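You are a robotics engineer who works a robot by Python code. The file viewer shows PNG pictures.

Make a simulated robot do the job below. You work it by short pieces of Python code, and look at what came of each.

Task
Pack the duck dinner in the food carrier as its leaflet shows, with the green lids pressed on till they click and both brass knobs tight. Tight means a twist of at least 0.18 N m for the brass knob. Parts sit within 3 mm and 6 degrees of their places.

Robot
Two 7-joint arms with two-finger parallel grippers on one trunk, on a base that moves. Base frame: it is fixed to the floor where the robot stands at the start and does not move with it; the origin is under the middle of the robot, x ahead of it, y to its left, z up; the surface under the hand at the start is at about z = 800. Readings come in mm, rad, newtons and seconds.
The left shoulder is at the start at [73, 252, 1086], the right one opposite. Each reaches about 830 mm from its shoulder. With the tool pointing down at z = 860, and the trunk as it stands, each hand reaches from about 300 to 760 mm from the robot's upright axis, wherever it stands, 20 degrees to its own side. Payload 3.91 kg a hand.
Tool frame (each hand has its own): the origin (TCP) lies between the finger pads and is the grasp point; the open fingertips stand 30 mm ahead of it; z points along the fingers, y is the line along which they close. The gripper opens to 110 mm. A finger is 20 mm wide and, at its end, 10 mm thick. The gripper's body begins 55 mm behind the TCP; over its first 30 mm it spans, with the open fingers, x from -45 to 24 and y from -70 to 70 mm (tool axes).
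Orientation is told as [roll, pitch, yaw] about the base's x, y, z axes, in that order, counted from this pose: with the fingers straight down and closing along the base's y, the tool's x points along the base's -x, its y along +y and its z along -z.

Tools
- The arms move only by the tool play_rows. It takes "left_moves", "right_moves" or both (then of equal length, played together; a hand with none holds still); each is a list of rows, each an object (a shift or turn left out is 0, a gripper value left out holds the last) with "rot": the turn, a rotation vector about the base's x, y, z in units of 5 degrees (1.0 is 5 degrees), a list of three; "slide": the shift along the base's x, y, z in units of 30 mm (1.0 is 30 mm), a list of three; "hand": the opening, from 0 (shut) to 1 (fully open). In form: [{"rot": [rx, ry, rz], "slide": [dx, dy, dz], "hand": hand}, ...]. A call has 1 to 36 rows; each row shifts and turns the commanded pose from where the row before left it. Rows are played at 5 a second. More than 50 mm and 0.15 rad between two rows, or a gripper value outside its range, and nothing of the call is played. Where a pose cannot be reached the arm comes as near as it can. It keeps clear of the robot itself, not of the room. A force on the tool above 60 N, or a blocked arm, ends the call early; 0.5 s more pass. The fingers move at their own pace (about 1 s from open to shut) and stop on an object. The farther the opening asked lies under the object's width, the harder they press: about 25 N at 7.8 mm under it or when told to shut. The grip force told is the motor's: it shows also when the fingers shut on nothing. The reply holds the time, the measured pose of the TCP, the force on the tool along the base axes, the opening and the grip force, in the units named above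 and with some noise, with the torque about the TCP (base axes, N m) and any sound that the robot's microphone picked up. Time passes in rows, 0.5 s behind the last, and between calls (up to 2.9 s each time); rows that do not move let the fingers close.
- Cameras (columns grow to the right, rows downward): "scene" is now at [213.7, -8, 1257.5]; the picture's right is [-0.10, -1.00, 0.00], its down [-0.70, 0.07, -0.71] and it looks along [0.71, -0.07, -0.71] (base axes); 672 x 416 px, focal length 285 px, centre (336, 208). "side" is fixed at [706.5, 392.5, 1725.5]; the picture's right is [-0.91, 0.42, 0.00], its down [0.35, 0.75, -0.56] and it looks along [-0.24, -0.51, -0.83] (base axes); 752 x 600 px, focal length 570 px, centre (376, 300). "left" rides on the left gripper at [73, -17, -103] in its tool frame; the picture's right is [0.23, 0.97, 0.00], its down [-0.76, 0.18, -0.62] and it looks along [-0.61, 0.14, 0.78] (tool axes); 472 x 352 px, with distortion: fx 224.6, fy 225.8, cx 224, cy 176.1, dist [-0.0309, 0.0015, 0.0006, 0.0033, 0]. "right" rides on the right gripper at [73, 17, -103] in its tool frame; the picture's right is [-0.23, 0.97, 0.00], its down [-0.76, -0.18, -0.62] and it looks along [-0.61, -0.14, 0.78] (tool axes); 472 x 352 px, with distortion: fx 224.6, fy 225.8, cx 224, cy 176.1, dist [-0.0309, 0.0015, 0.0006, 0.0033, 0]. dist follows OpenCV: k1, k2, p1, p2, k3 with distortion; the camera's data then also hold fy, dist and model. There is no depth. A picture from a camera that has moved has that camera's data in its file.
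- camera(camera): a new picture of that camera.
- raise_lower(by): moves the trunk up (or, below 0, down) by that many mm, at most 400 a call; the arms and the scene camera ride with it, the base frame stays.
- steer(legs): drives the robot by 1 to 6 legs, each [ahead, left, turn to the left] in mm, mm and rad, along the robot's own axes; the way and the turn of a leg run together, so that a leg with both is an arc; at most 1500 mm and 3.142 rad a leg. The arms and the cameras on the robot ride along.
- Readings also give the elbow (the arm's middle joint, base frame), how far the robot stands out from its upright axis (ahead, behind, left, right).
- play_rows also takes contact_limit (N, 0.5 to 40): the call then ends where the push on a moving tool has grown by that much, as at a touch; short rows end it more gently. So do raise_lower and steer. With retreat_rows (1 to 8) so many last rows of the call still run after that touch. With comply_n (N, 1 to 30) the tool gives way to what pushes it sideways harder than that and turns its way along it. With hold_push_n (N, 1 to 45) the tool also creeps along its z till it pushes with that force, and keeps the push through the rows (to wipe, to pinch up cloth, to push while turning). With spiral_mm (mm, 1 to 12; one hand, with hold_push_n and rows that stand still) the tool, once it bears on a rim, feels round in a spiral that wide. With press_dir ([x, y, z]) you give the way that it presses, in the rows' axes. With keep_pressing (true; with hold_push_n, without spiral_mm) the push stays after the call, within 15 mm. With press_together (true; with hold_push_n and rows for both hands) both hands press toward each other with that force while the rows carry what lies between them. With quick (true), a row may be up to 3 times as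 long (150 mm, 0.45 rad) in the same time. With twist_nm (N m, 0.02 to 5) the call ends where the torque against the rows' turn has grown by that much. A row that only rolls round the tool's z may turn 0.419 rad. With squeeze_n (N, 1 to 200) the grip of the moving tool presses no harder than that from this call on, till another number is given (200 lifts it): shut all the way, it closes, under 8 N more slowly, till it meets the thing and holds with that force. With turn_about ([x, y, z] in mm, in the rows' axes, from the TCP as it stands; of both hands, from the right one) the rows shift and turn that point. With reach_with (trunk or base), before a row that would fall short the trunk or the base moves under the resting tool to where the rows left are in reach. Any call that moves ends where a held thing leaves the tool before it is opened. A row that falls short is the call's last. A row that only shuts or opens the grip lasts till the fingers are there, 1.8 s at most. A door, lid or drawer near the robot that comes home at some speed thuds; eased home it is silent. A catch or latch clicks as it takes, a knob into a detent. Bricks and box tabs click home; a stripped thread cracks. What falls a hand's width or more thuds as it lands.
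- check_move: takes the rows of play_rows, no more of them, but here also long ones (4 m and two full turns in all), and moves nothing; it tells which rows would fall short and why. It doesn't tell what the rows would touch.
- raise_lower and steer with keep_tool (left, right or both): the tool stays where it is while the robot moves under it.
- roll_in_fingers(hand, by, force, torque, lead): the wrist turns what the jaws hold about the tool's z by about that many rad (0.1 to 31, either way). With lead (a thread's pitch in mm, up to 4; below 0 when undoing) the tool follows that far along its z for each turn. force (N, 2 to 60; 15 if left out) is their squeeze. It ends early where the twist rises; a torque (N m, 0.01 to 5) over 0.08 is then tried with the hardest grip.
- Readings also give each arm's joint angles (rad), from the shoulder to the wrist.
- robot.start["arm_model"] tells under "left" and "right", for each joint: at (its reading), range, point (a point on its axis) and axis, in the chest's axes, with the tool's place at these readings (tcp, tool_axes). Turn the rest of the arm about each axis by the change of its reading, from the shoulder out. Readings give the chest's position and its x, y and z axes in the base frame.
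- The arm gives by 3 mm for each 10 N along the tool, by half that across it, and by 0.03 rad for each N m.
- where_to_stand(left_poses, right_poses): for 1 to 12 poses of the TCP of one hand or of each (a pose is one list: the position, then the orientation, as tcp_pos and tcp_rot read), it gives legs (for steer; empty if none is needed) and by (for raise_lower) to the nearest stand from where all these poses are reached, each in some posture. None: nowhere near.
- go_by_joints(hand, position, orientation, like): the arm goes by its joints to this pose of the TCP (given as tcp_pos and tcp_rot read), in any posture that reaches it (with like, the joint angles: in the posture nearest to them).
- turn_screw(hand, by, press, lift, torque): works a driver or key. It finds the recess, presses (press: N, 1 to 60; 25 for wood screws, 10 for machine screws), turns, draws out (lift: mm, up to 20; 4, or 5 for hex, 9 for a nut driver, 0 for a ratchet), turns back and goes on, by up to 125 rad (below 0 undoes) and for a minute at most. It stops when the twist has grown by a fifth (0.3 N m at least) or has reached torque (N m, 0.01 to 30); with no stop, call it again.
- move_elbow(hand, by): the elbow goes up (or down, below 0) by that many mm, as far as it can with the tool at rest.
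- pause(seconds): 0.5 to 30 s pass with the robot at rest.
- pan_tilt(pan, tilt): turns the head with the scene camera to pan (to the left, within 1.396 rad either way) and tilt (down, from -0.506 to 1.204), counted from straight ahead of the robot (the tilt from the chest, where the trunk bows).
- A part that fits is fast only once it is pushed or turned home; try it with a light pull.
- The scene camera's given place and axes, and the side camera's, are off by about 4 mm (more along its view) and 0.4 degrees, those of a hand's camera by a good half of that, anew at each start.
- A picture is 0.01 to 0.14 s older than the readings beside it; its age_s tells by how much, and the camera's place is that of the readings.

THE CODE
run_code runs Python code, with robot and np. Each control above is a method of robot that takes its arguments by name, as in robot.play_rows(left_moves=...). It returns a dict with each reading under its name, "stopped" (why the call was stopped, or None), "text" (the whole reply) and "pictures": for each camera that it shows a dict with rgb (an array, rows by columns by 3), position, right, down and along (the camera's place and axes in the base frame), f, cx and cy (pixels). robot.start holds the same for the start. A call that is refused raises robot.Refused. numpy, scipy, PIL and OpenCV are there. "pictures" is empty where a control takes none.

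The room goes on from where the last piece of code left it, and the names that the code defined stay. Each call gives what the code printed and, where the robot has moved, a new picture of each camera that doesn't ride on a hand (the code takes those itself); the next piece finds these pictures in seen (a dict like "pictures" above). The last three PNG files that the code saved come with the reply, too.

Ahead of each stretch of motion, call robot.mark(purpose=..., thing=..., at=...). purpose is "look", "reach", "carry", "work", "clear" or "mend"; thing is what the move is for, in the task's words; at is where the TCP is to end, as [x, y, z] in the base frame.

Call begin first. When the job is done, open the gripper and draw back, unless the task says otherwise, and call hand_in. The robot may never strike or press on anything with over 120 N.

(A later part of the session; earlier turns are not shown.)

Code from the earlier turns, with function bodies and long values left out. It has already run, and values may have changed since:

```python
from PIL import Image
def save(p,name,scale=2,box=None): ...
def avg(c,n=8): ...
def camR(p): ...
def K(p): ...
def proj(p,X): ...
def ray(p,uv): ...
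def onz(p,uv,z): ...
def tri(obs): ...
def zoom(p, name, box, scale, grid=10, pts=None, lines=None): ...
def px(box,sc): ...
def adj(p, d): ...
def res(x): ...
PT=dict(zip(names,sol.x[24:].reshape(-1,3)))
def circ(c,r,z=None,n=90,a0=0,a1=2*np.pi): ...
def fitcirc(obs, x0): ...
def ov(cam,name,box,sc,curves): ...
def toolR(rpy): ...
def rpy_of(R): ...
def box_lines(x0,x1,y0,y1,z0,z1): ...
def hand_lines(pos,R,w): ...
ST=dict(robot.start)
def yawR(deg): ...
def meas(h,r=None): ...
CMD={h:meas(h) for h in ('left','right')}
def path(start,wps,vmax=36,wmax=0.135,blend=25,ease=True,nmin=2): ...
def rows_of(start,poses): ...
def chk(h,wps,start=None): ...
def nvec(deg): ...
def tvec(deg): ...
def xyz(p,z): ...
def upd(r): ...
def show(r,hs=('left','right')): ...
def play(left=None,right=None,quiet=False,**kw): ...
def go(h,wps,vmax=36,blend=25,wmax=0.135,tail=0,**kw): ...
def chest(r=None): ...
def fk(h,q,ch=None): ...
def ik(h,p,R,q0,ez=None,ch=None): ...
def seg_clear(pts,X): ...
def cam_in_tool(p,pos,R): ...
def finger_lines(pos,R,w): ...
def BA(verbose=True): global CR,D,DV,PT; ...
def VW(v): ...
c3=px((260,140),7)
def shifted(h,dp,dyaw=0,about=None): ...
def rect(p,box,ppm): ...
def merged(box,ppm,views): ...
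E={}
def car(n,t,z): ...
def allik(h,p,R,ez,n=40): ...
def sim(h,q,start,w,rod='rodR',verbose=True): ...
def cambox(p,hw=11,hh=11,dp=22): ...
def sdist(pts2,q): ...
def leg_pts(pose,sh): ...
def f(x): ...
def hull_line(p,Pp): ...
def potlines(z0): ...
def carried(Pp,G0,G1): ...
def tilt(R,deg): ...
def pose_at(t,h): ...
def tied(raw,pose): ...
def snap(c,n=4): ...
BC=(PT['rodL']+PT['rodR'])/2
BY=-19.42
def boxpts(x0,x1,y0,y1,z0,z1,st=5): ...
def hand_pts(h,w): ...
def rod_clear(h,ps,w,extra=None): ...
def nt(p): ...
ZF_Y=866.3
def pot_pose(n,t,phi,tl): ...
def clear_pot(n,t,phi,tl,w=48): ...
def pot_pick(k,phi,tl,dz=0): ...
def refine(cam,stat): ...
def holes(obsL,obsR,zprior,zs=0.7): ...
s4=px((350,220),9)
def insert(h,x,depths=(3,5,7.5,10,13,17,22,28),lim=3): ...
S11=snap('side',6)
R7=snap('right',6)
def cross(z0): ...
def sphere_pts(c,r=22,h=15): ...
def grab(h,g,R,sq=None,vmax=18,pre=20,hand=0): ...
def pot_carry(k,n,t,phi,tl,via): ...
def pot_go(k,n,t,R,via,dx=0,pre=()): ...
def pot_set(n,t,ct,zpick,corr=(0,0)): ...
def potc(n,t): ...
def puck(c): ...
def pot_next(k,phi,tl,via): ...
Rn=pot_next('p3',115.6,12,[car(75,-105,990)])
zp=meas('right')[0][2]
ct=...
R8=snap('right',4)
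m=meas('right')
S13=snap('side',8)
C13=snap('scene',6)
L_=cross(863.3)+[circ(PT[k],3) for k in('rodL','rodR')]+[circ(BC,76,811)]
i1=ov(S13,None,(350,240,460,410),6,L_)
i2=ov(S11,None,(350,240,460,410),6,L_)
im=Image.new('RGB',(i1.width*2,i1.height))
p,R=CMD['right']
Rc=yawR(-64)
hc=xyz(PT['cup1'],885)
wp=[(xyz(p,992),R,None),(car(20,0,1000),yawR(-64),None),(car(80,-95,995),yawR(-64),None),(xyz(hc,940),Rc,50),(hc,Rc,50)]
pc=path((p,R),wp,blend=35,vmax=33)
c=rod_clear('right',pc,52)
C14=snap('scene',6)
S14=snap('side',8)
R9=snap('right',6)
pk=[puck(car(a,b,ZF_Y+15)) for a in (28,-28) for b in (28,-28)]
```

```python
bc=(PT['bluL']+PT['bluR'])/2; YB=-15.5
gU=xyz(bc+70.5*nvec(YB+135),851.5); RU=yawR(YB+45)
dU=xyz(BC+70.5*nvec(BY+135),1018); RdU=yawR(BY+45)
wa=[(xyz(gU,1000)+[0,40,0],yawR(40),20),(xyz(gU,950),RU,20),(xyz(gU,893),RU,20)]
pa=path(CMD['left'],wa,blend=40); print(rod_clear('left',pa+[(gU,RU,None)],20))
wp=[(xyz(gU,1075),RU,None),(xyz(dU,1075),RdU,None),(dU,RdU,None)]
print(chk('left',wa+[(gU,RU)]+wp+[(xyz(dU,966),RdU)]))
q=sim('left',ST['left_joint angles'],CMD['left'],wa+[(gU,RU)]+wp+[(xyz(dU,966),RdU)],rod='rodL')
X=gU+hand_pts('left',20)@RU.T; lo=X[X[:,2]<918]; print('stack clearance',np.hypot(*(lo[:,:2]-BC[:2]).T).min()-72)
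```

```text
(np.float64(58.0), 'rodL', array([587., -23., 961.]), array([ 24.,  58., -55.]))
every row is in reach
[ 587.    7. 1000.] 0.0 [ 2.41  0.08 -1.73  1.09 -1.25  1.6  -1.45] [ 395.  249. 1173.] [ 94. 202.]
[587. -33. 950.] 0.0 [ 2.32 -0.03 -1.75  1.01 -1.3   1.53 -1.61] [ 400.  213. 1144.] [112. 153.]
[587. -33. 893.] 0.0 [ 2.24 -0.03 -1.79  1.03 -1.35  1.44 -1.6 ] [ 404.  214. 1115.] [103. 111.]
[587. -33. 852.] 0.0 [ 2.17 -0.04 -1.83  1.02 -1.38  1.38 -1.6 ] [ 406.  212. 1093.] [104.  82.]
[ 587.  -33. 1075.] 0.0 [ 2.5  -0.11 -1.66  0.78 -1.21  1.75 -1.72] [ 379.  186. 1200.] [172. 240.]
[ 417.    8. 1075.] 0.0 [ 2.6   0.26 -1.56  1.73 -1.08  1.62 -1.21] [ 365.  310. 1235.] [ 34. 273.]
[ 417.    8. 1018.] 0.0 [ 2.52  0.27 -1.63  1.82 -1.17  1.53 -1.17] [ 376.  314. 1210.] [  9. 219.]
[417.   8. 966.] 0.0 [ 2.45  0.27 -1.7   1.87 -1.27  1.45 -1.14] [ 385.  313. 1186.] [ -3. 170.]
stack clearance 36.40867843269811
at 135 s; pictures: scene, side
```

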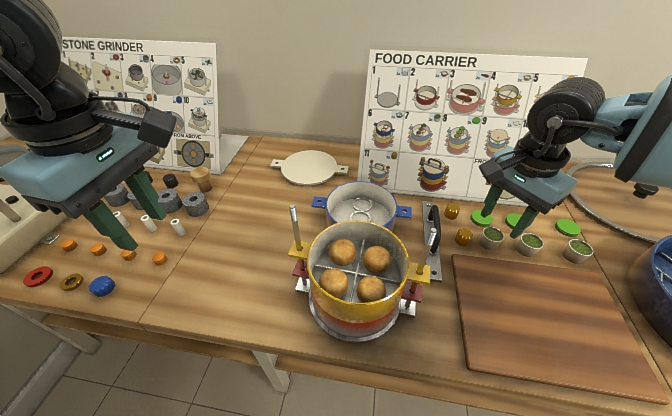

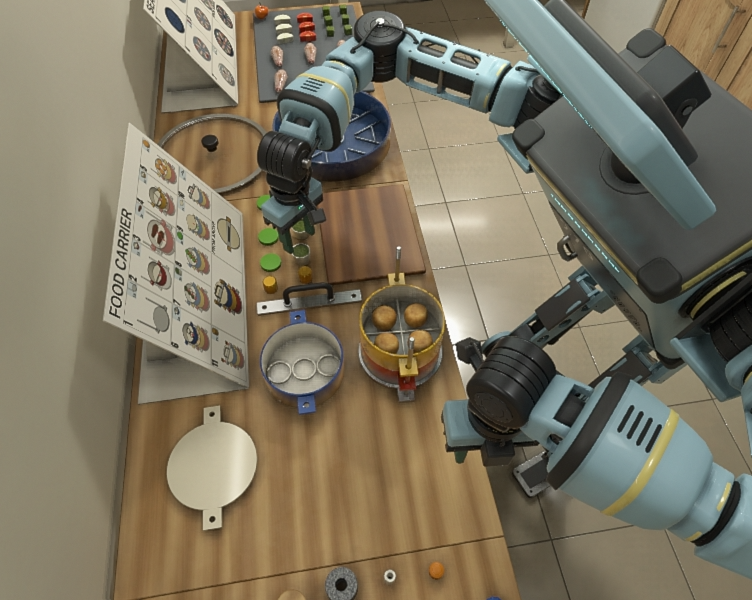

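```python
robot.mark(purpose='reach',thing='blue tier',at=gU.tolist())
r=play(left=pa+[pa[-1]])
q=sim('left',r['left_joint angles'],CMD['left'],[CMD['left'],(gU,RU)],rod='rodL')
L9=snap('left',6); C15=snap('scene',4)
zoom(L9,'l.png',(0,0,472,240),3.2,pts=proj(L9,list(PT.values())),lines=[proj(L9,circ(bc,r_,851)) for r_ in (69.2,72)])
zoom(C15,'c.png',(150,40,450,300),4)
```

```text
t 137.7 stopped: None
  left [587.2, -34.8, 893.7] [ 0.29  0.17 29.39] F [0.2, 0.7, 0.0] M [-0.03, 0.03, 0.04] w 20.4 g 0.0 elb [404.8, 210.8, 1110.0]
  > left joints allow a turn about the tool's z of: [1.396, -4.712]
[587. -33. 893.] 0.0 [ 2.22 -0.03 -1.77  1.03 -1.37  1.46 -1.6 ] [ 404.  214. 1112.] [104. 110.]
[587. -33. 852.] 0.0 [ 2.16 -0.03 -1.8   1.02 -1.41  1.4  -1.6 ] [ 405.  212. 1090.] [105.  81.]
at 138 s; pictures: scene, side, l.png, c.png
```

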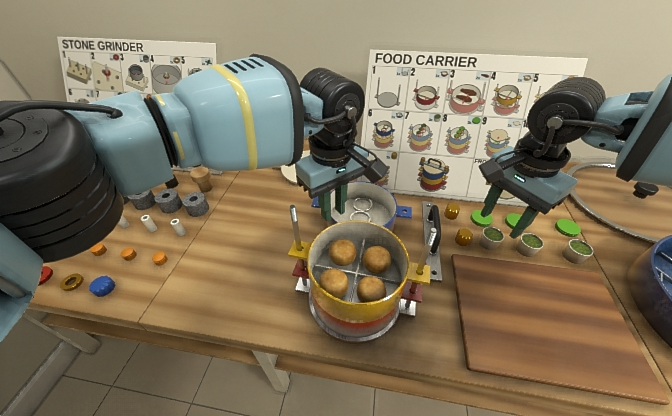

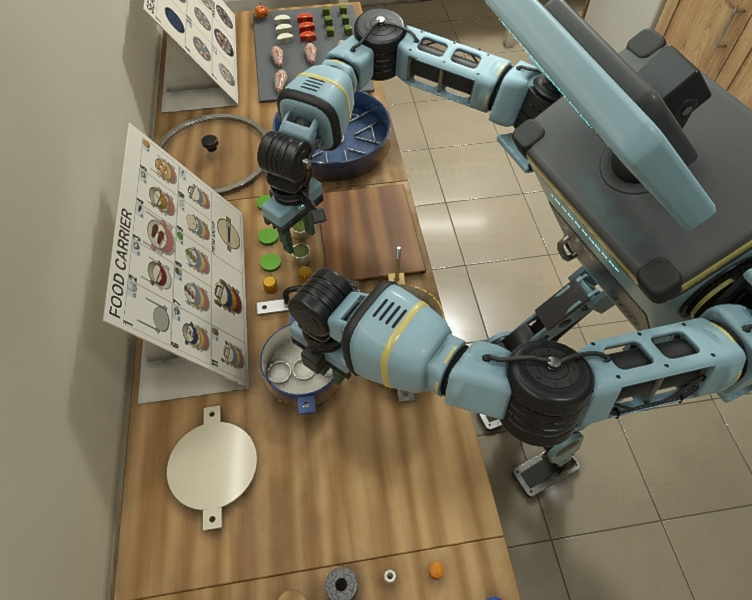

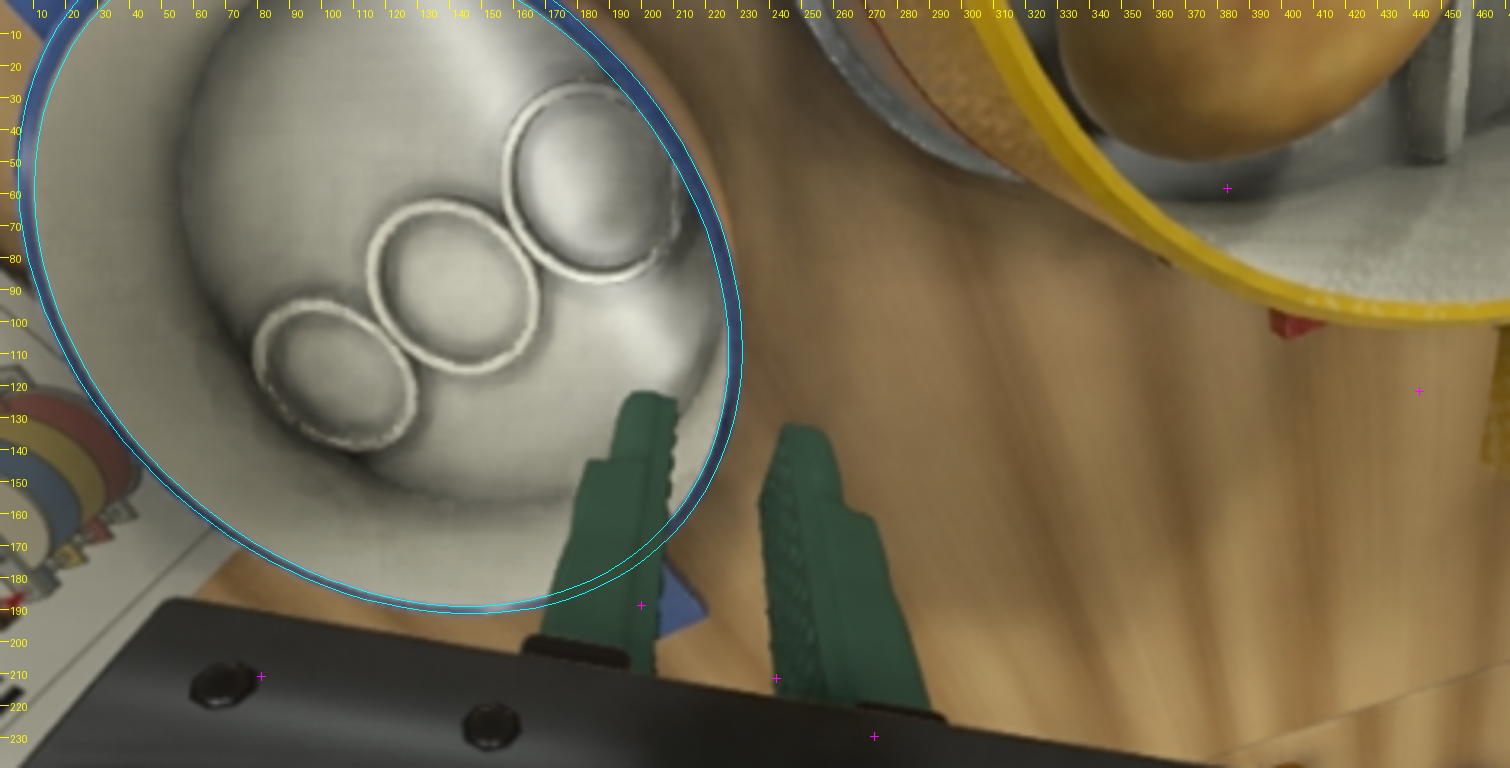

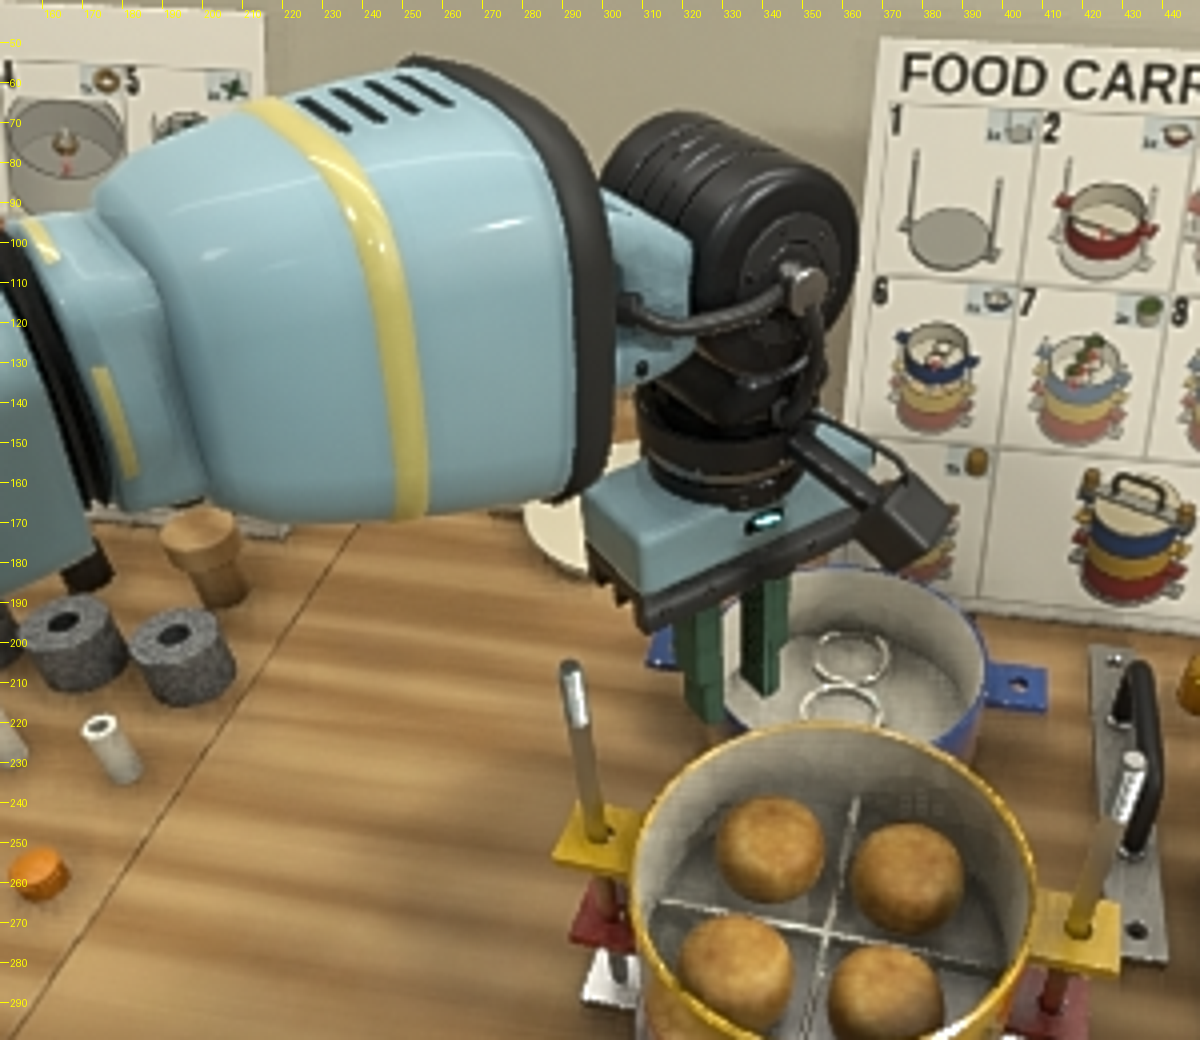

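```python
r=grab('left',gU,RU,vmax=16); GU=meas('left')
if 2.5<r['left_width']<6 and not r['stopped']:
    robot.mark(purpose='carry',thing='blue tier',at=xyz(dU,968).tolist())
    r=go('left',[(xyz(CMD['left'][0],1075),RU,None),(xyz(dU,1075),RdU,None),(dU,RdU,None)],vmax=30,blend=30,tail=2)
L10=snap('left'); C16=snap('scene',6); S16=snap('side',8)
hy=carried(np.array([PT['bluL'],PT['bluR']]),GU,meas('left')); print(hy-[PT['rodL'],PT['rodR']])
rods=[circ(PT['rodL'],4),circ(PT['rodR'],4),circ(hy[0],5),circ(hy[1],5)]
ov(L10,'l.png',(0,0,472,240),3,rods+[circ(hy.mean(0),r_,hy[0,2]+5.3) for r_ in (69,72)]); ov(C16,'c.png',(260,140,470,300),7,rods); ov(S16,'s.png',(350,220,460,360),9,rods)
```

```text
t 139.8 stopped: None
  left [586.3, -34.5, 851.6] [ 0.17  0.11 29.34] F [0.1, 0.0, -0.8] M [-0.03, -0.07, -0.02] w 2.6 g 24.7 elb [407.5, 209.7, 1091.7]
  > left_mean force: [0.07, 0.28, -0.17]
  > right_mean force: [0.04, 0.06, 0.15]
  > left joints allow a turn about the tool's z of: [1.396, -4.712]
t 143.9 stopped: None
  left [418.3, 5.7, 1017.9] [ 0.29  0.11 25.67] F [0.8, -0.5, -2.2] M [0.16, 0.05, 0.04] w 2.6 g 24.9 elb [376.7, 309.0, 1204.7]
  > left_mean force: [0.17, -0.28, -1.94]
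  > right_mean force: [0.03, 0.07, 0.02]
  > left joints allow a turn about the tool's z of: [1.92, -4.363]
[[ 1.42 -0.08 14.34]
 [ 2.18 -0.06 14.11]]
at 144 s; pictures: scene, side, l.png, c.png, s.png
```

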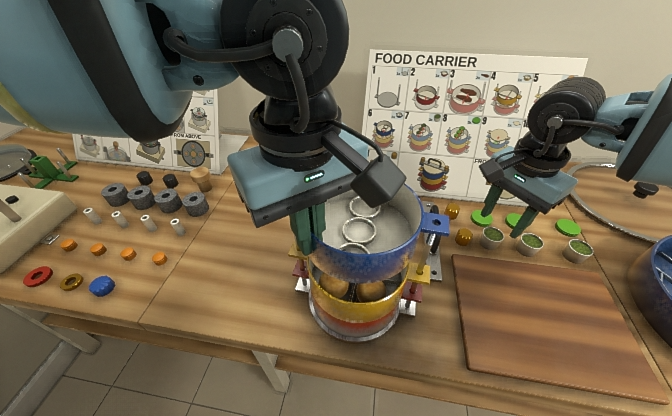

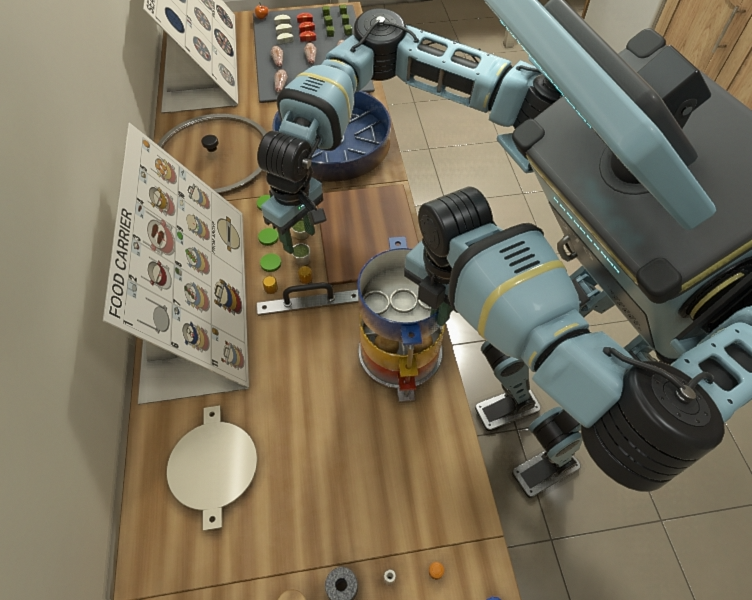

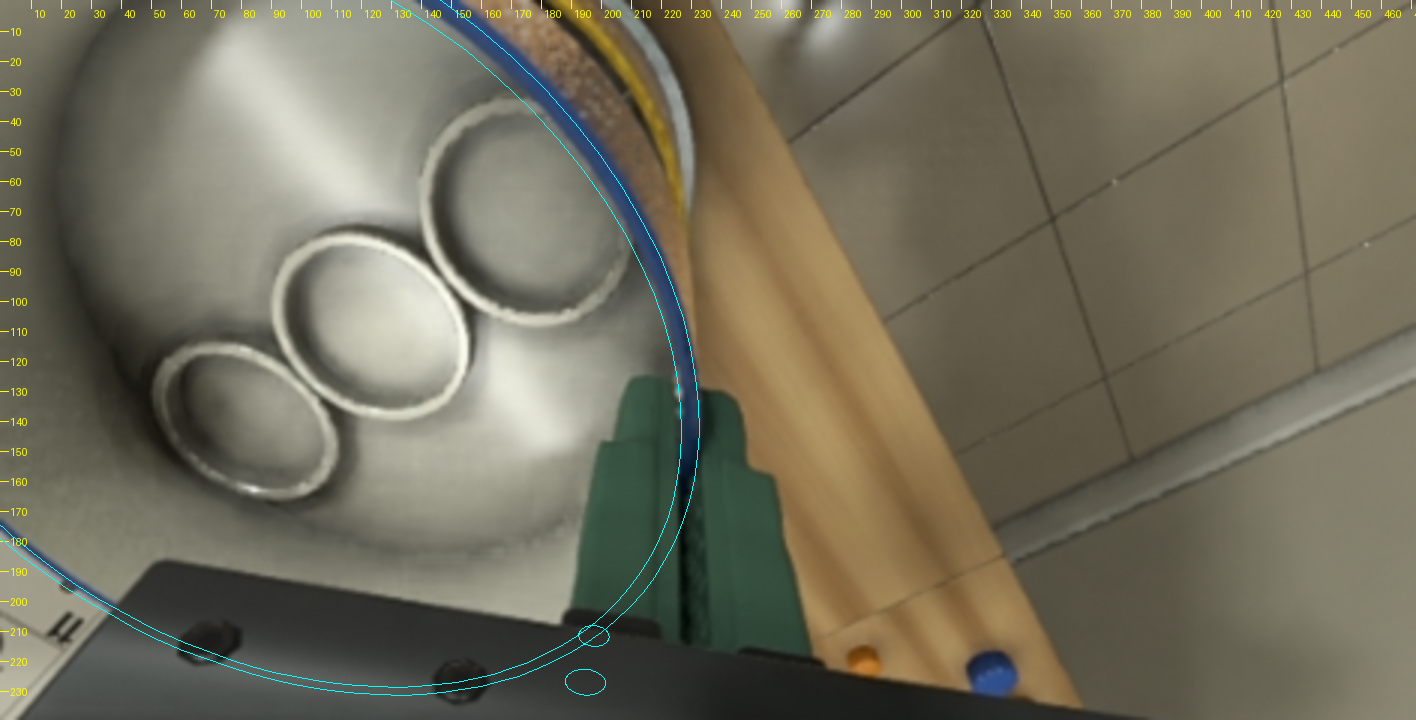

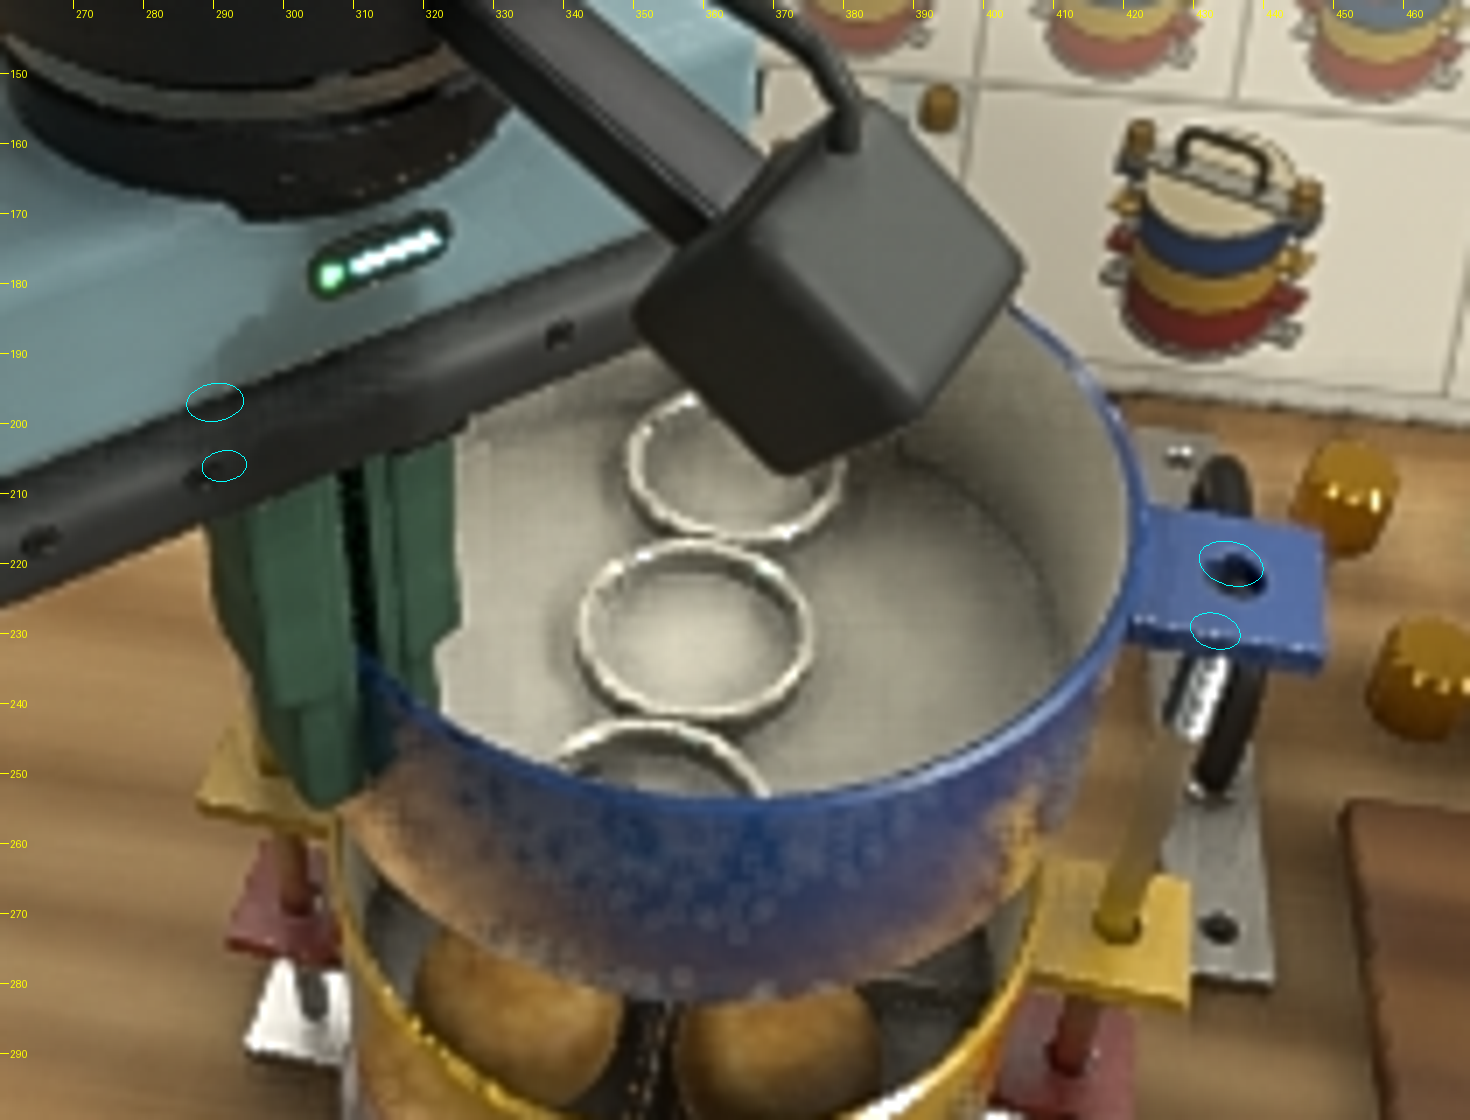

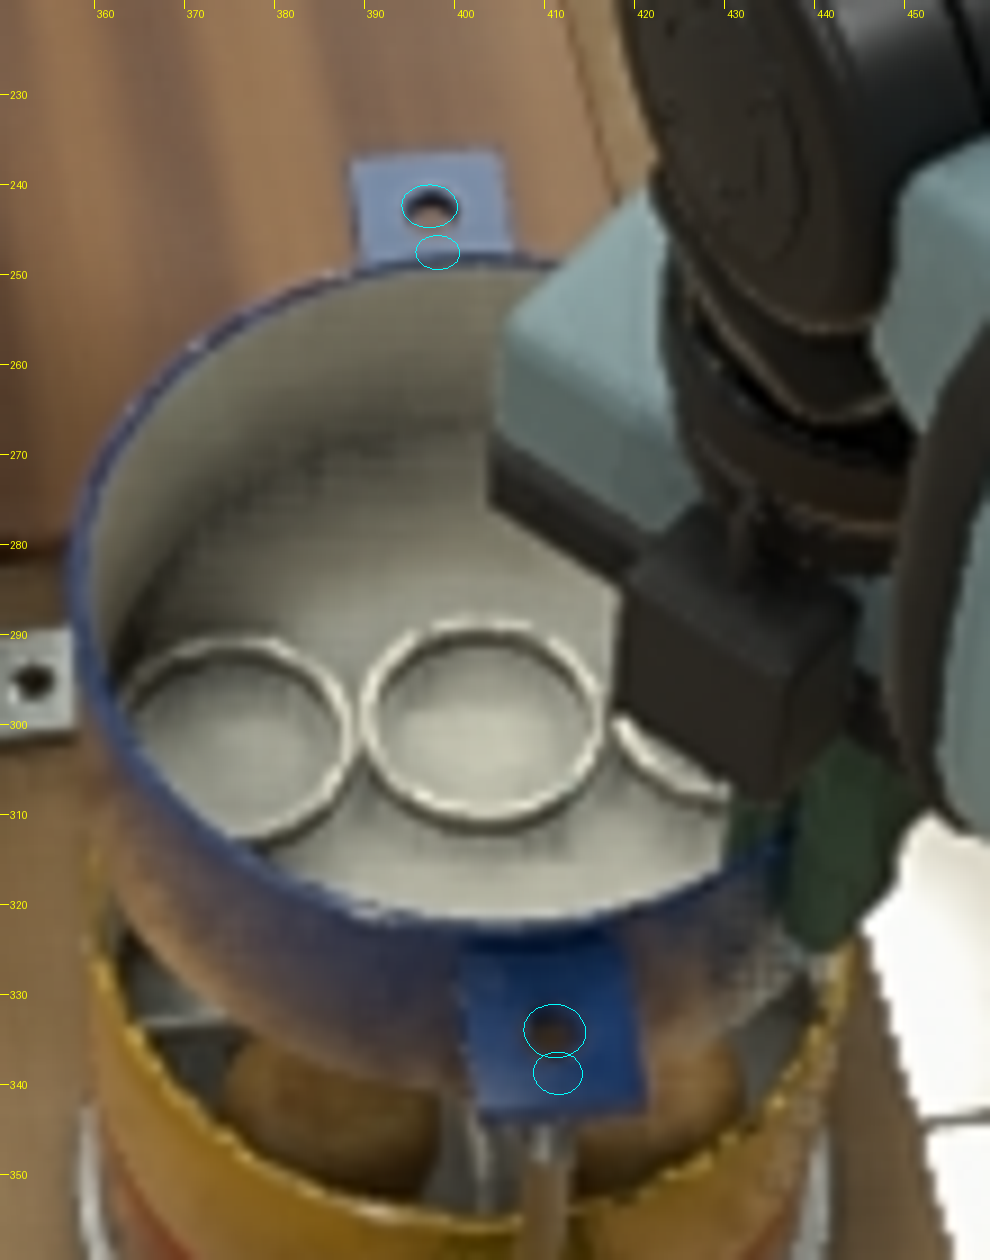

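```python
Cc=refine(C16,{'hanN':c3(1220,928),'hanF':c3(1180,457),'rodLb':c3(315,1008)})
x=holes([(S16,s4(555,1033),.35)],[(S16,s4(431,209),.25),(Cc,c3(1235,575),.3)],1011.3)
r=insert('left',x,depths=(2.5,4.5,7,9.5,12.5,16,21,27))
C10=snap('scene',4); S10=snap('side',4)
zoom(C10,'c.png',(260,160,470,320),6); zoom(S10,'s.png',(350,220,460,380),7)
```

```text
refine [-0.13 -0.12  0.35] [-0.02 -0.01  0.04] [ 0.  -0.1  0.   0.3 -0.1 -0.1]
n,t,z,yaw,dz [   1.33   -0.06 1010.32    0.07    0.29] res [-1.4  0.6 -0.  -0.4  0.7 -0.  -0.1 -0.8]
t 146.0 stopped: None
  left [415.6, 6.5, 990.8] [ 0.17  0.11 25.67] F [-0.4, 0.1, -2.3] M [0.15, 0.08, 0.03] w 2.6 g 25.3 elb [383.2, 315.5, 1195.0]
  > left joints allow a turn about the tool's z of: [1.92, -4.363]
at 146 s; pictures: scene, side, c.png, s.png
```

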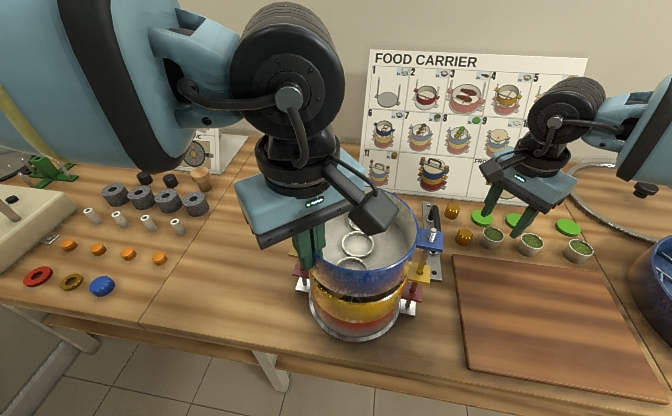

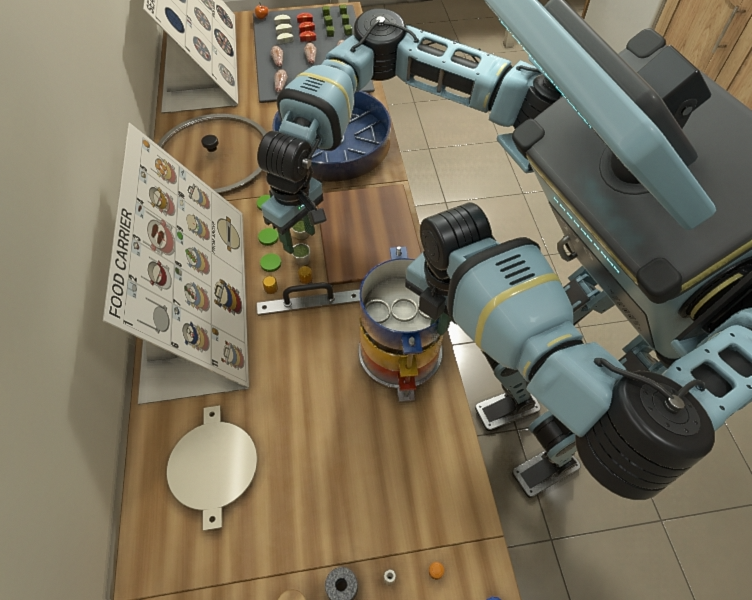

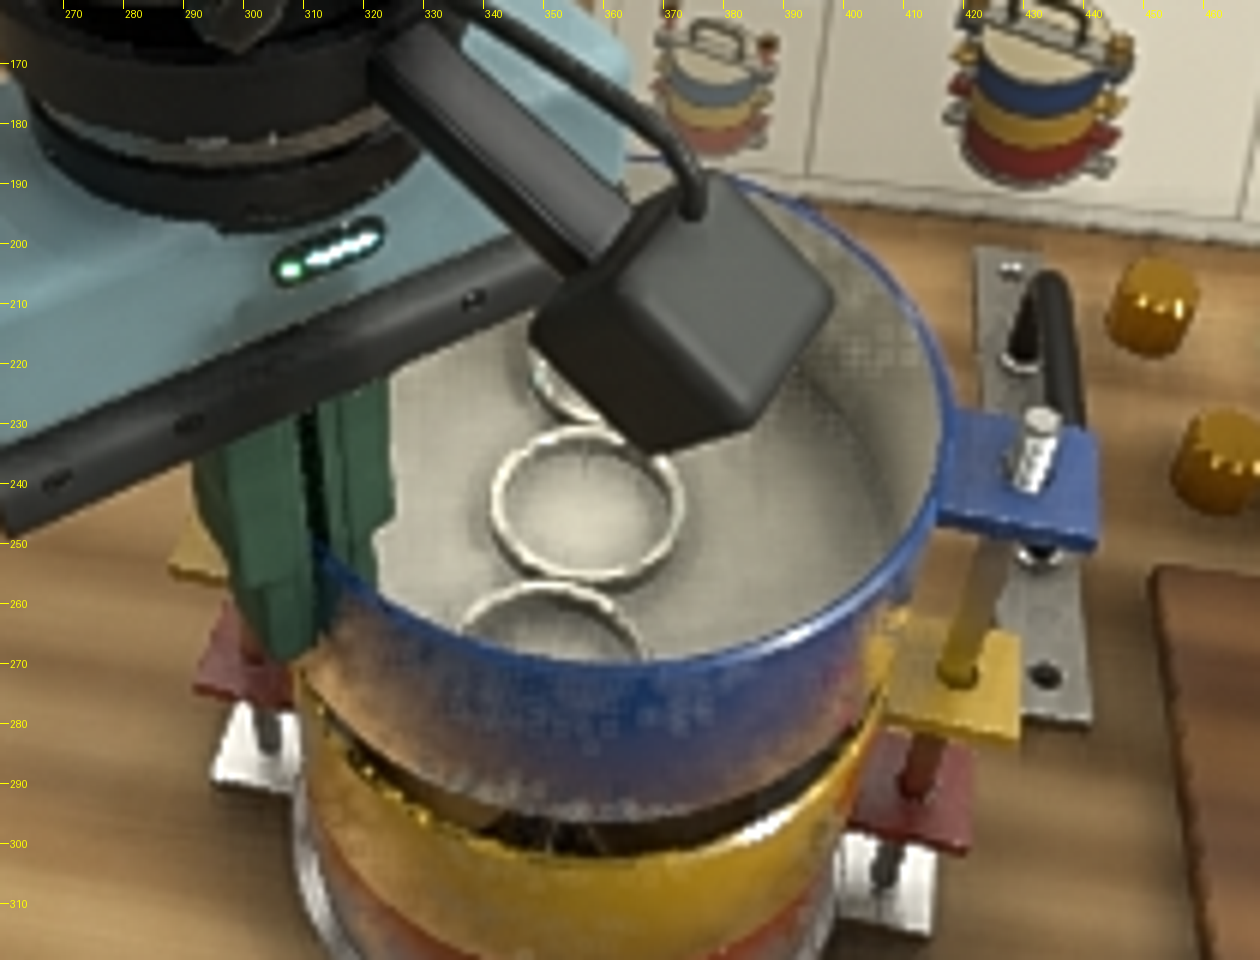

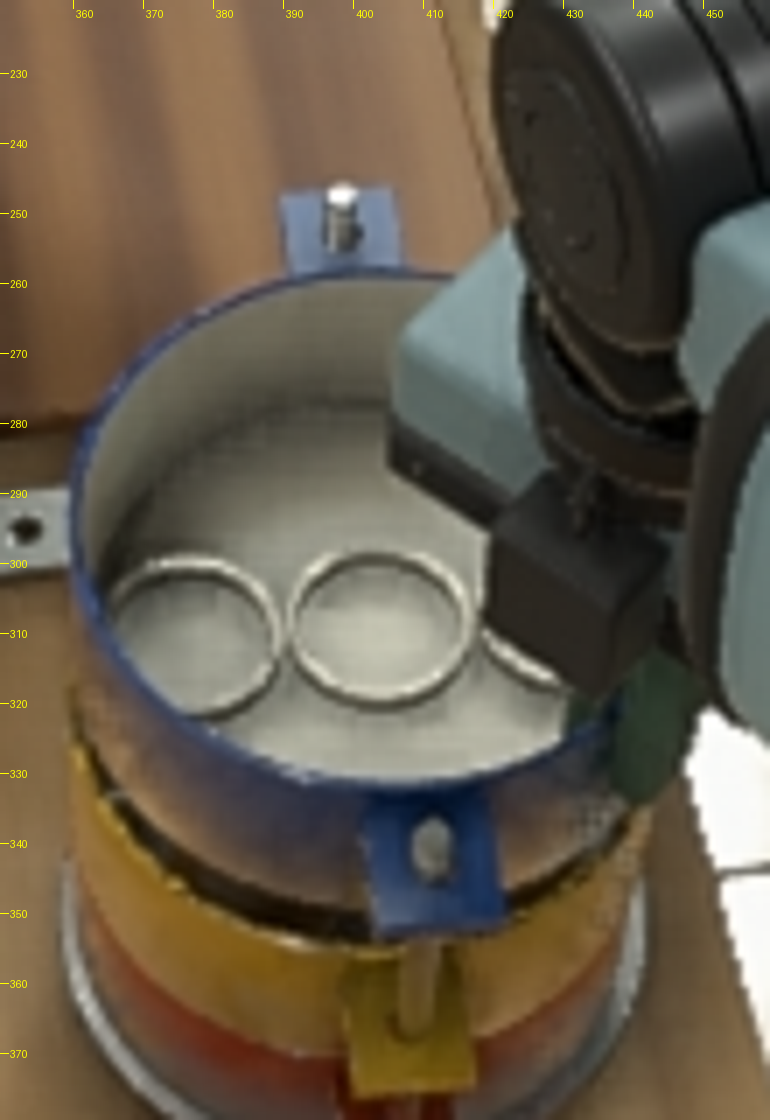

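```python
p,R=CMD['left']; p=p+0.5*nvec(BY)
r=play(left=[(xyz(p,z),R,None) for z in (985,980,976,973,971,969.5,968,966.5,965,963.5)],contact_limit=4)
p,R=CMD['left']; q=p+[0,0,-1.2]
if r['stopped'] and 966<p[2]<971.5:
    r=play(left=[(q,R,None)]*3)
    pW=np.array([500,200,1020.])
    robot.mark(purpose='clear',thing='blue tier',at=pW.tolist())
    ps=[(q,R,20),(q,R,20)]+path((q,R),[(xyz(q,1025),R,20),(np.array([425,90,1045.]),R,30),(pW,R,44)],blend=35)
    print(rod_clear('left',ps,20))
    r=play(left=ps)
C17=snap('scene',8); S17=snap('side',8)
ZB=915.8
L_=[circ(BC,69,ZB+52),circ(BC,72,ZB+52)]+[circ(car(a,0,ZB+11),20.5) for a in (-44,0,44)]+[circ(PT[k],3) for k in('rodL','rodR')]
ov(C17,'c.png',(275,180,445,330),8,L_); ov(S17,'s.png',(350,240,460,380),8,L_)
```

```text
t 148.5 stopped: stopped in row 10 (left hand): the force on the tool changed by as much as was asked; the commanded pose now lies on the row's line, as far along as the tool got
  left [416.2, 5.9, 968.9] [ 0.11  0.   25.55] F [1.0, -0.2, -0.8] M [0.1, 0.03, -0.04] w 2.6 g 25.0 elb [384.0, 313.3, 1185.6]
  > left joints allow a turn about the tool's z of: [1.92, -4.363]
  > stopped in row 10 (left hand): the force on the tool changed by as much as was asked; the commanded pose now lies on the row's line, as far along as the tool got
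t 149.1 stopped: None
  left [416.2, 5.8, 968.5] [ 0.    0.11 25.55] F [0.5, -0.8, 0.9] M [-0.02, 0.03, -0.02] w 2.6 g 24.1 elb [384.0, 313.3, 1185.6]
  > left_mean force: [0.32, -0.3, 1.28]
  > right_mean force: [-0.23, 0.0, 0.47]
  > left joints allow a turn about the tool's z of: [1.92, -4.363]
(np.float64(27.7), 'rodL', array([416.,   6., 968.]), array([-47.,  -8., -55.]))
t 152.1 stopped: None
  left [500.4, 200.6, 1018.9] [ 0.    0.11 25.27] F [-1.2, 0.3, 0.7] M [0.03, 0.01, 0.09] w 43.8 g 0.2 elb [324.6, 454.0, 1172.4]
  > left joints allow a turn about the tool's z of: [1.396, -4.712]
at 152 s; pictures: scene, side, c.png, s.png
```

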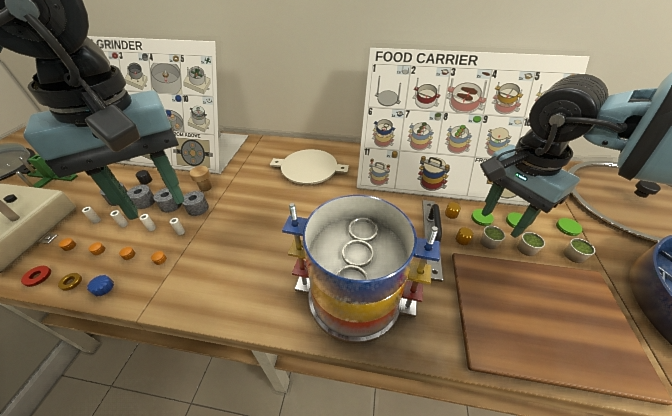

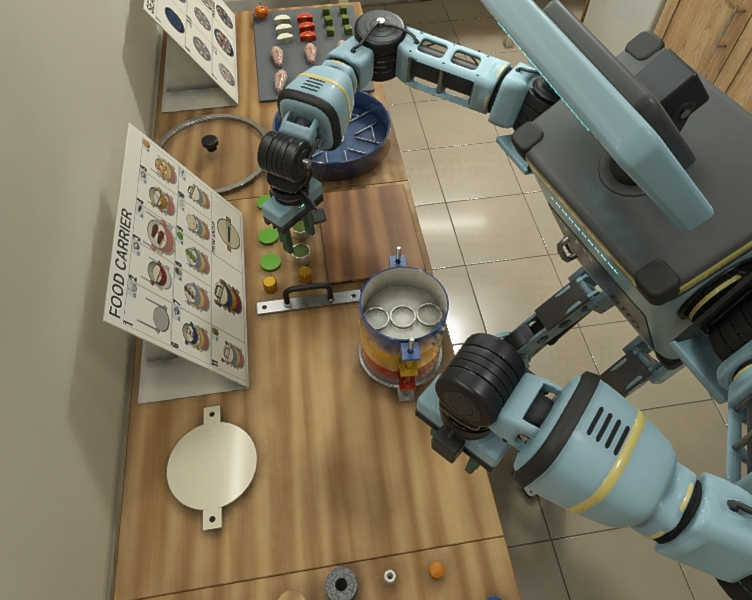

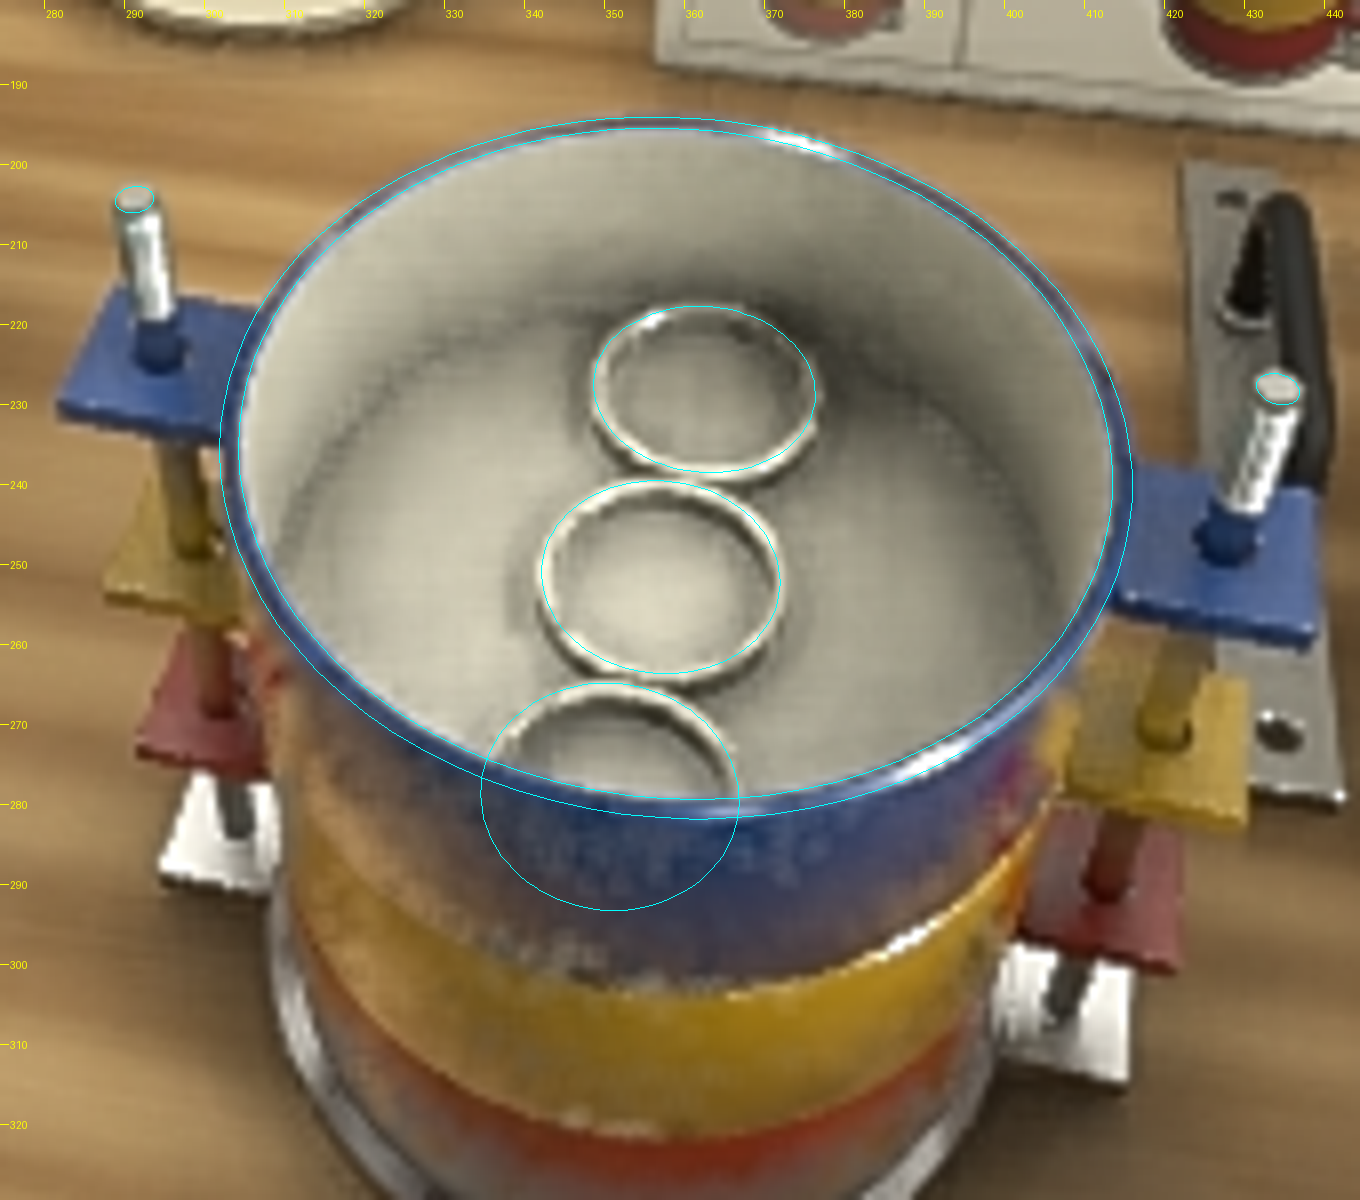

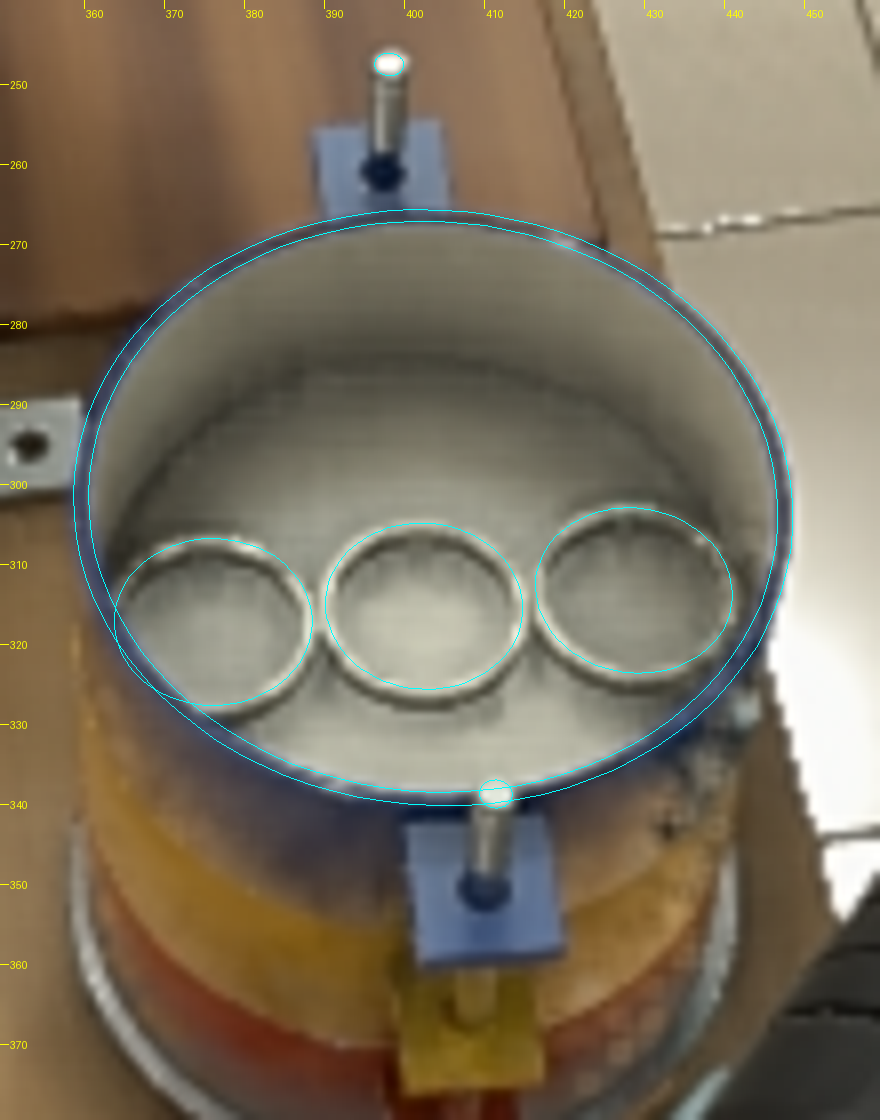

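```python
def rings(c,spec): return [circ(c,r_,z_) for r_,z_ in spec]
cupL=lambda k:rings(PT[k],[(18.5,827.5),(18.5,800)])
lidL=lambda k:rings(PT[k],[(20.5,807.5),(20.5,800)])
knL=lambda k:rings(E[k],[(13,824),(13,800)])
allL=sum([cupL(k) for k in('cup1','cup2','cup3')]+[lidL(k) for k in('lid1','lid2','lid3')]+[knL(k) for k in('knobN','knobF')],[])
ov(R9,'r.png',(190,15,390,215),6.5,allL)
ov(VW('R2'),'r2.png',(320,0,472,200),6.5,allL)
ov(R7,'r3.png',(230,0,472,130),6,allL)
```

```text
at 152 s; pictures: r.png, r2.png, r3.png
```

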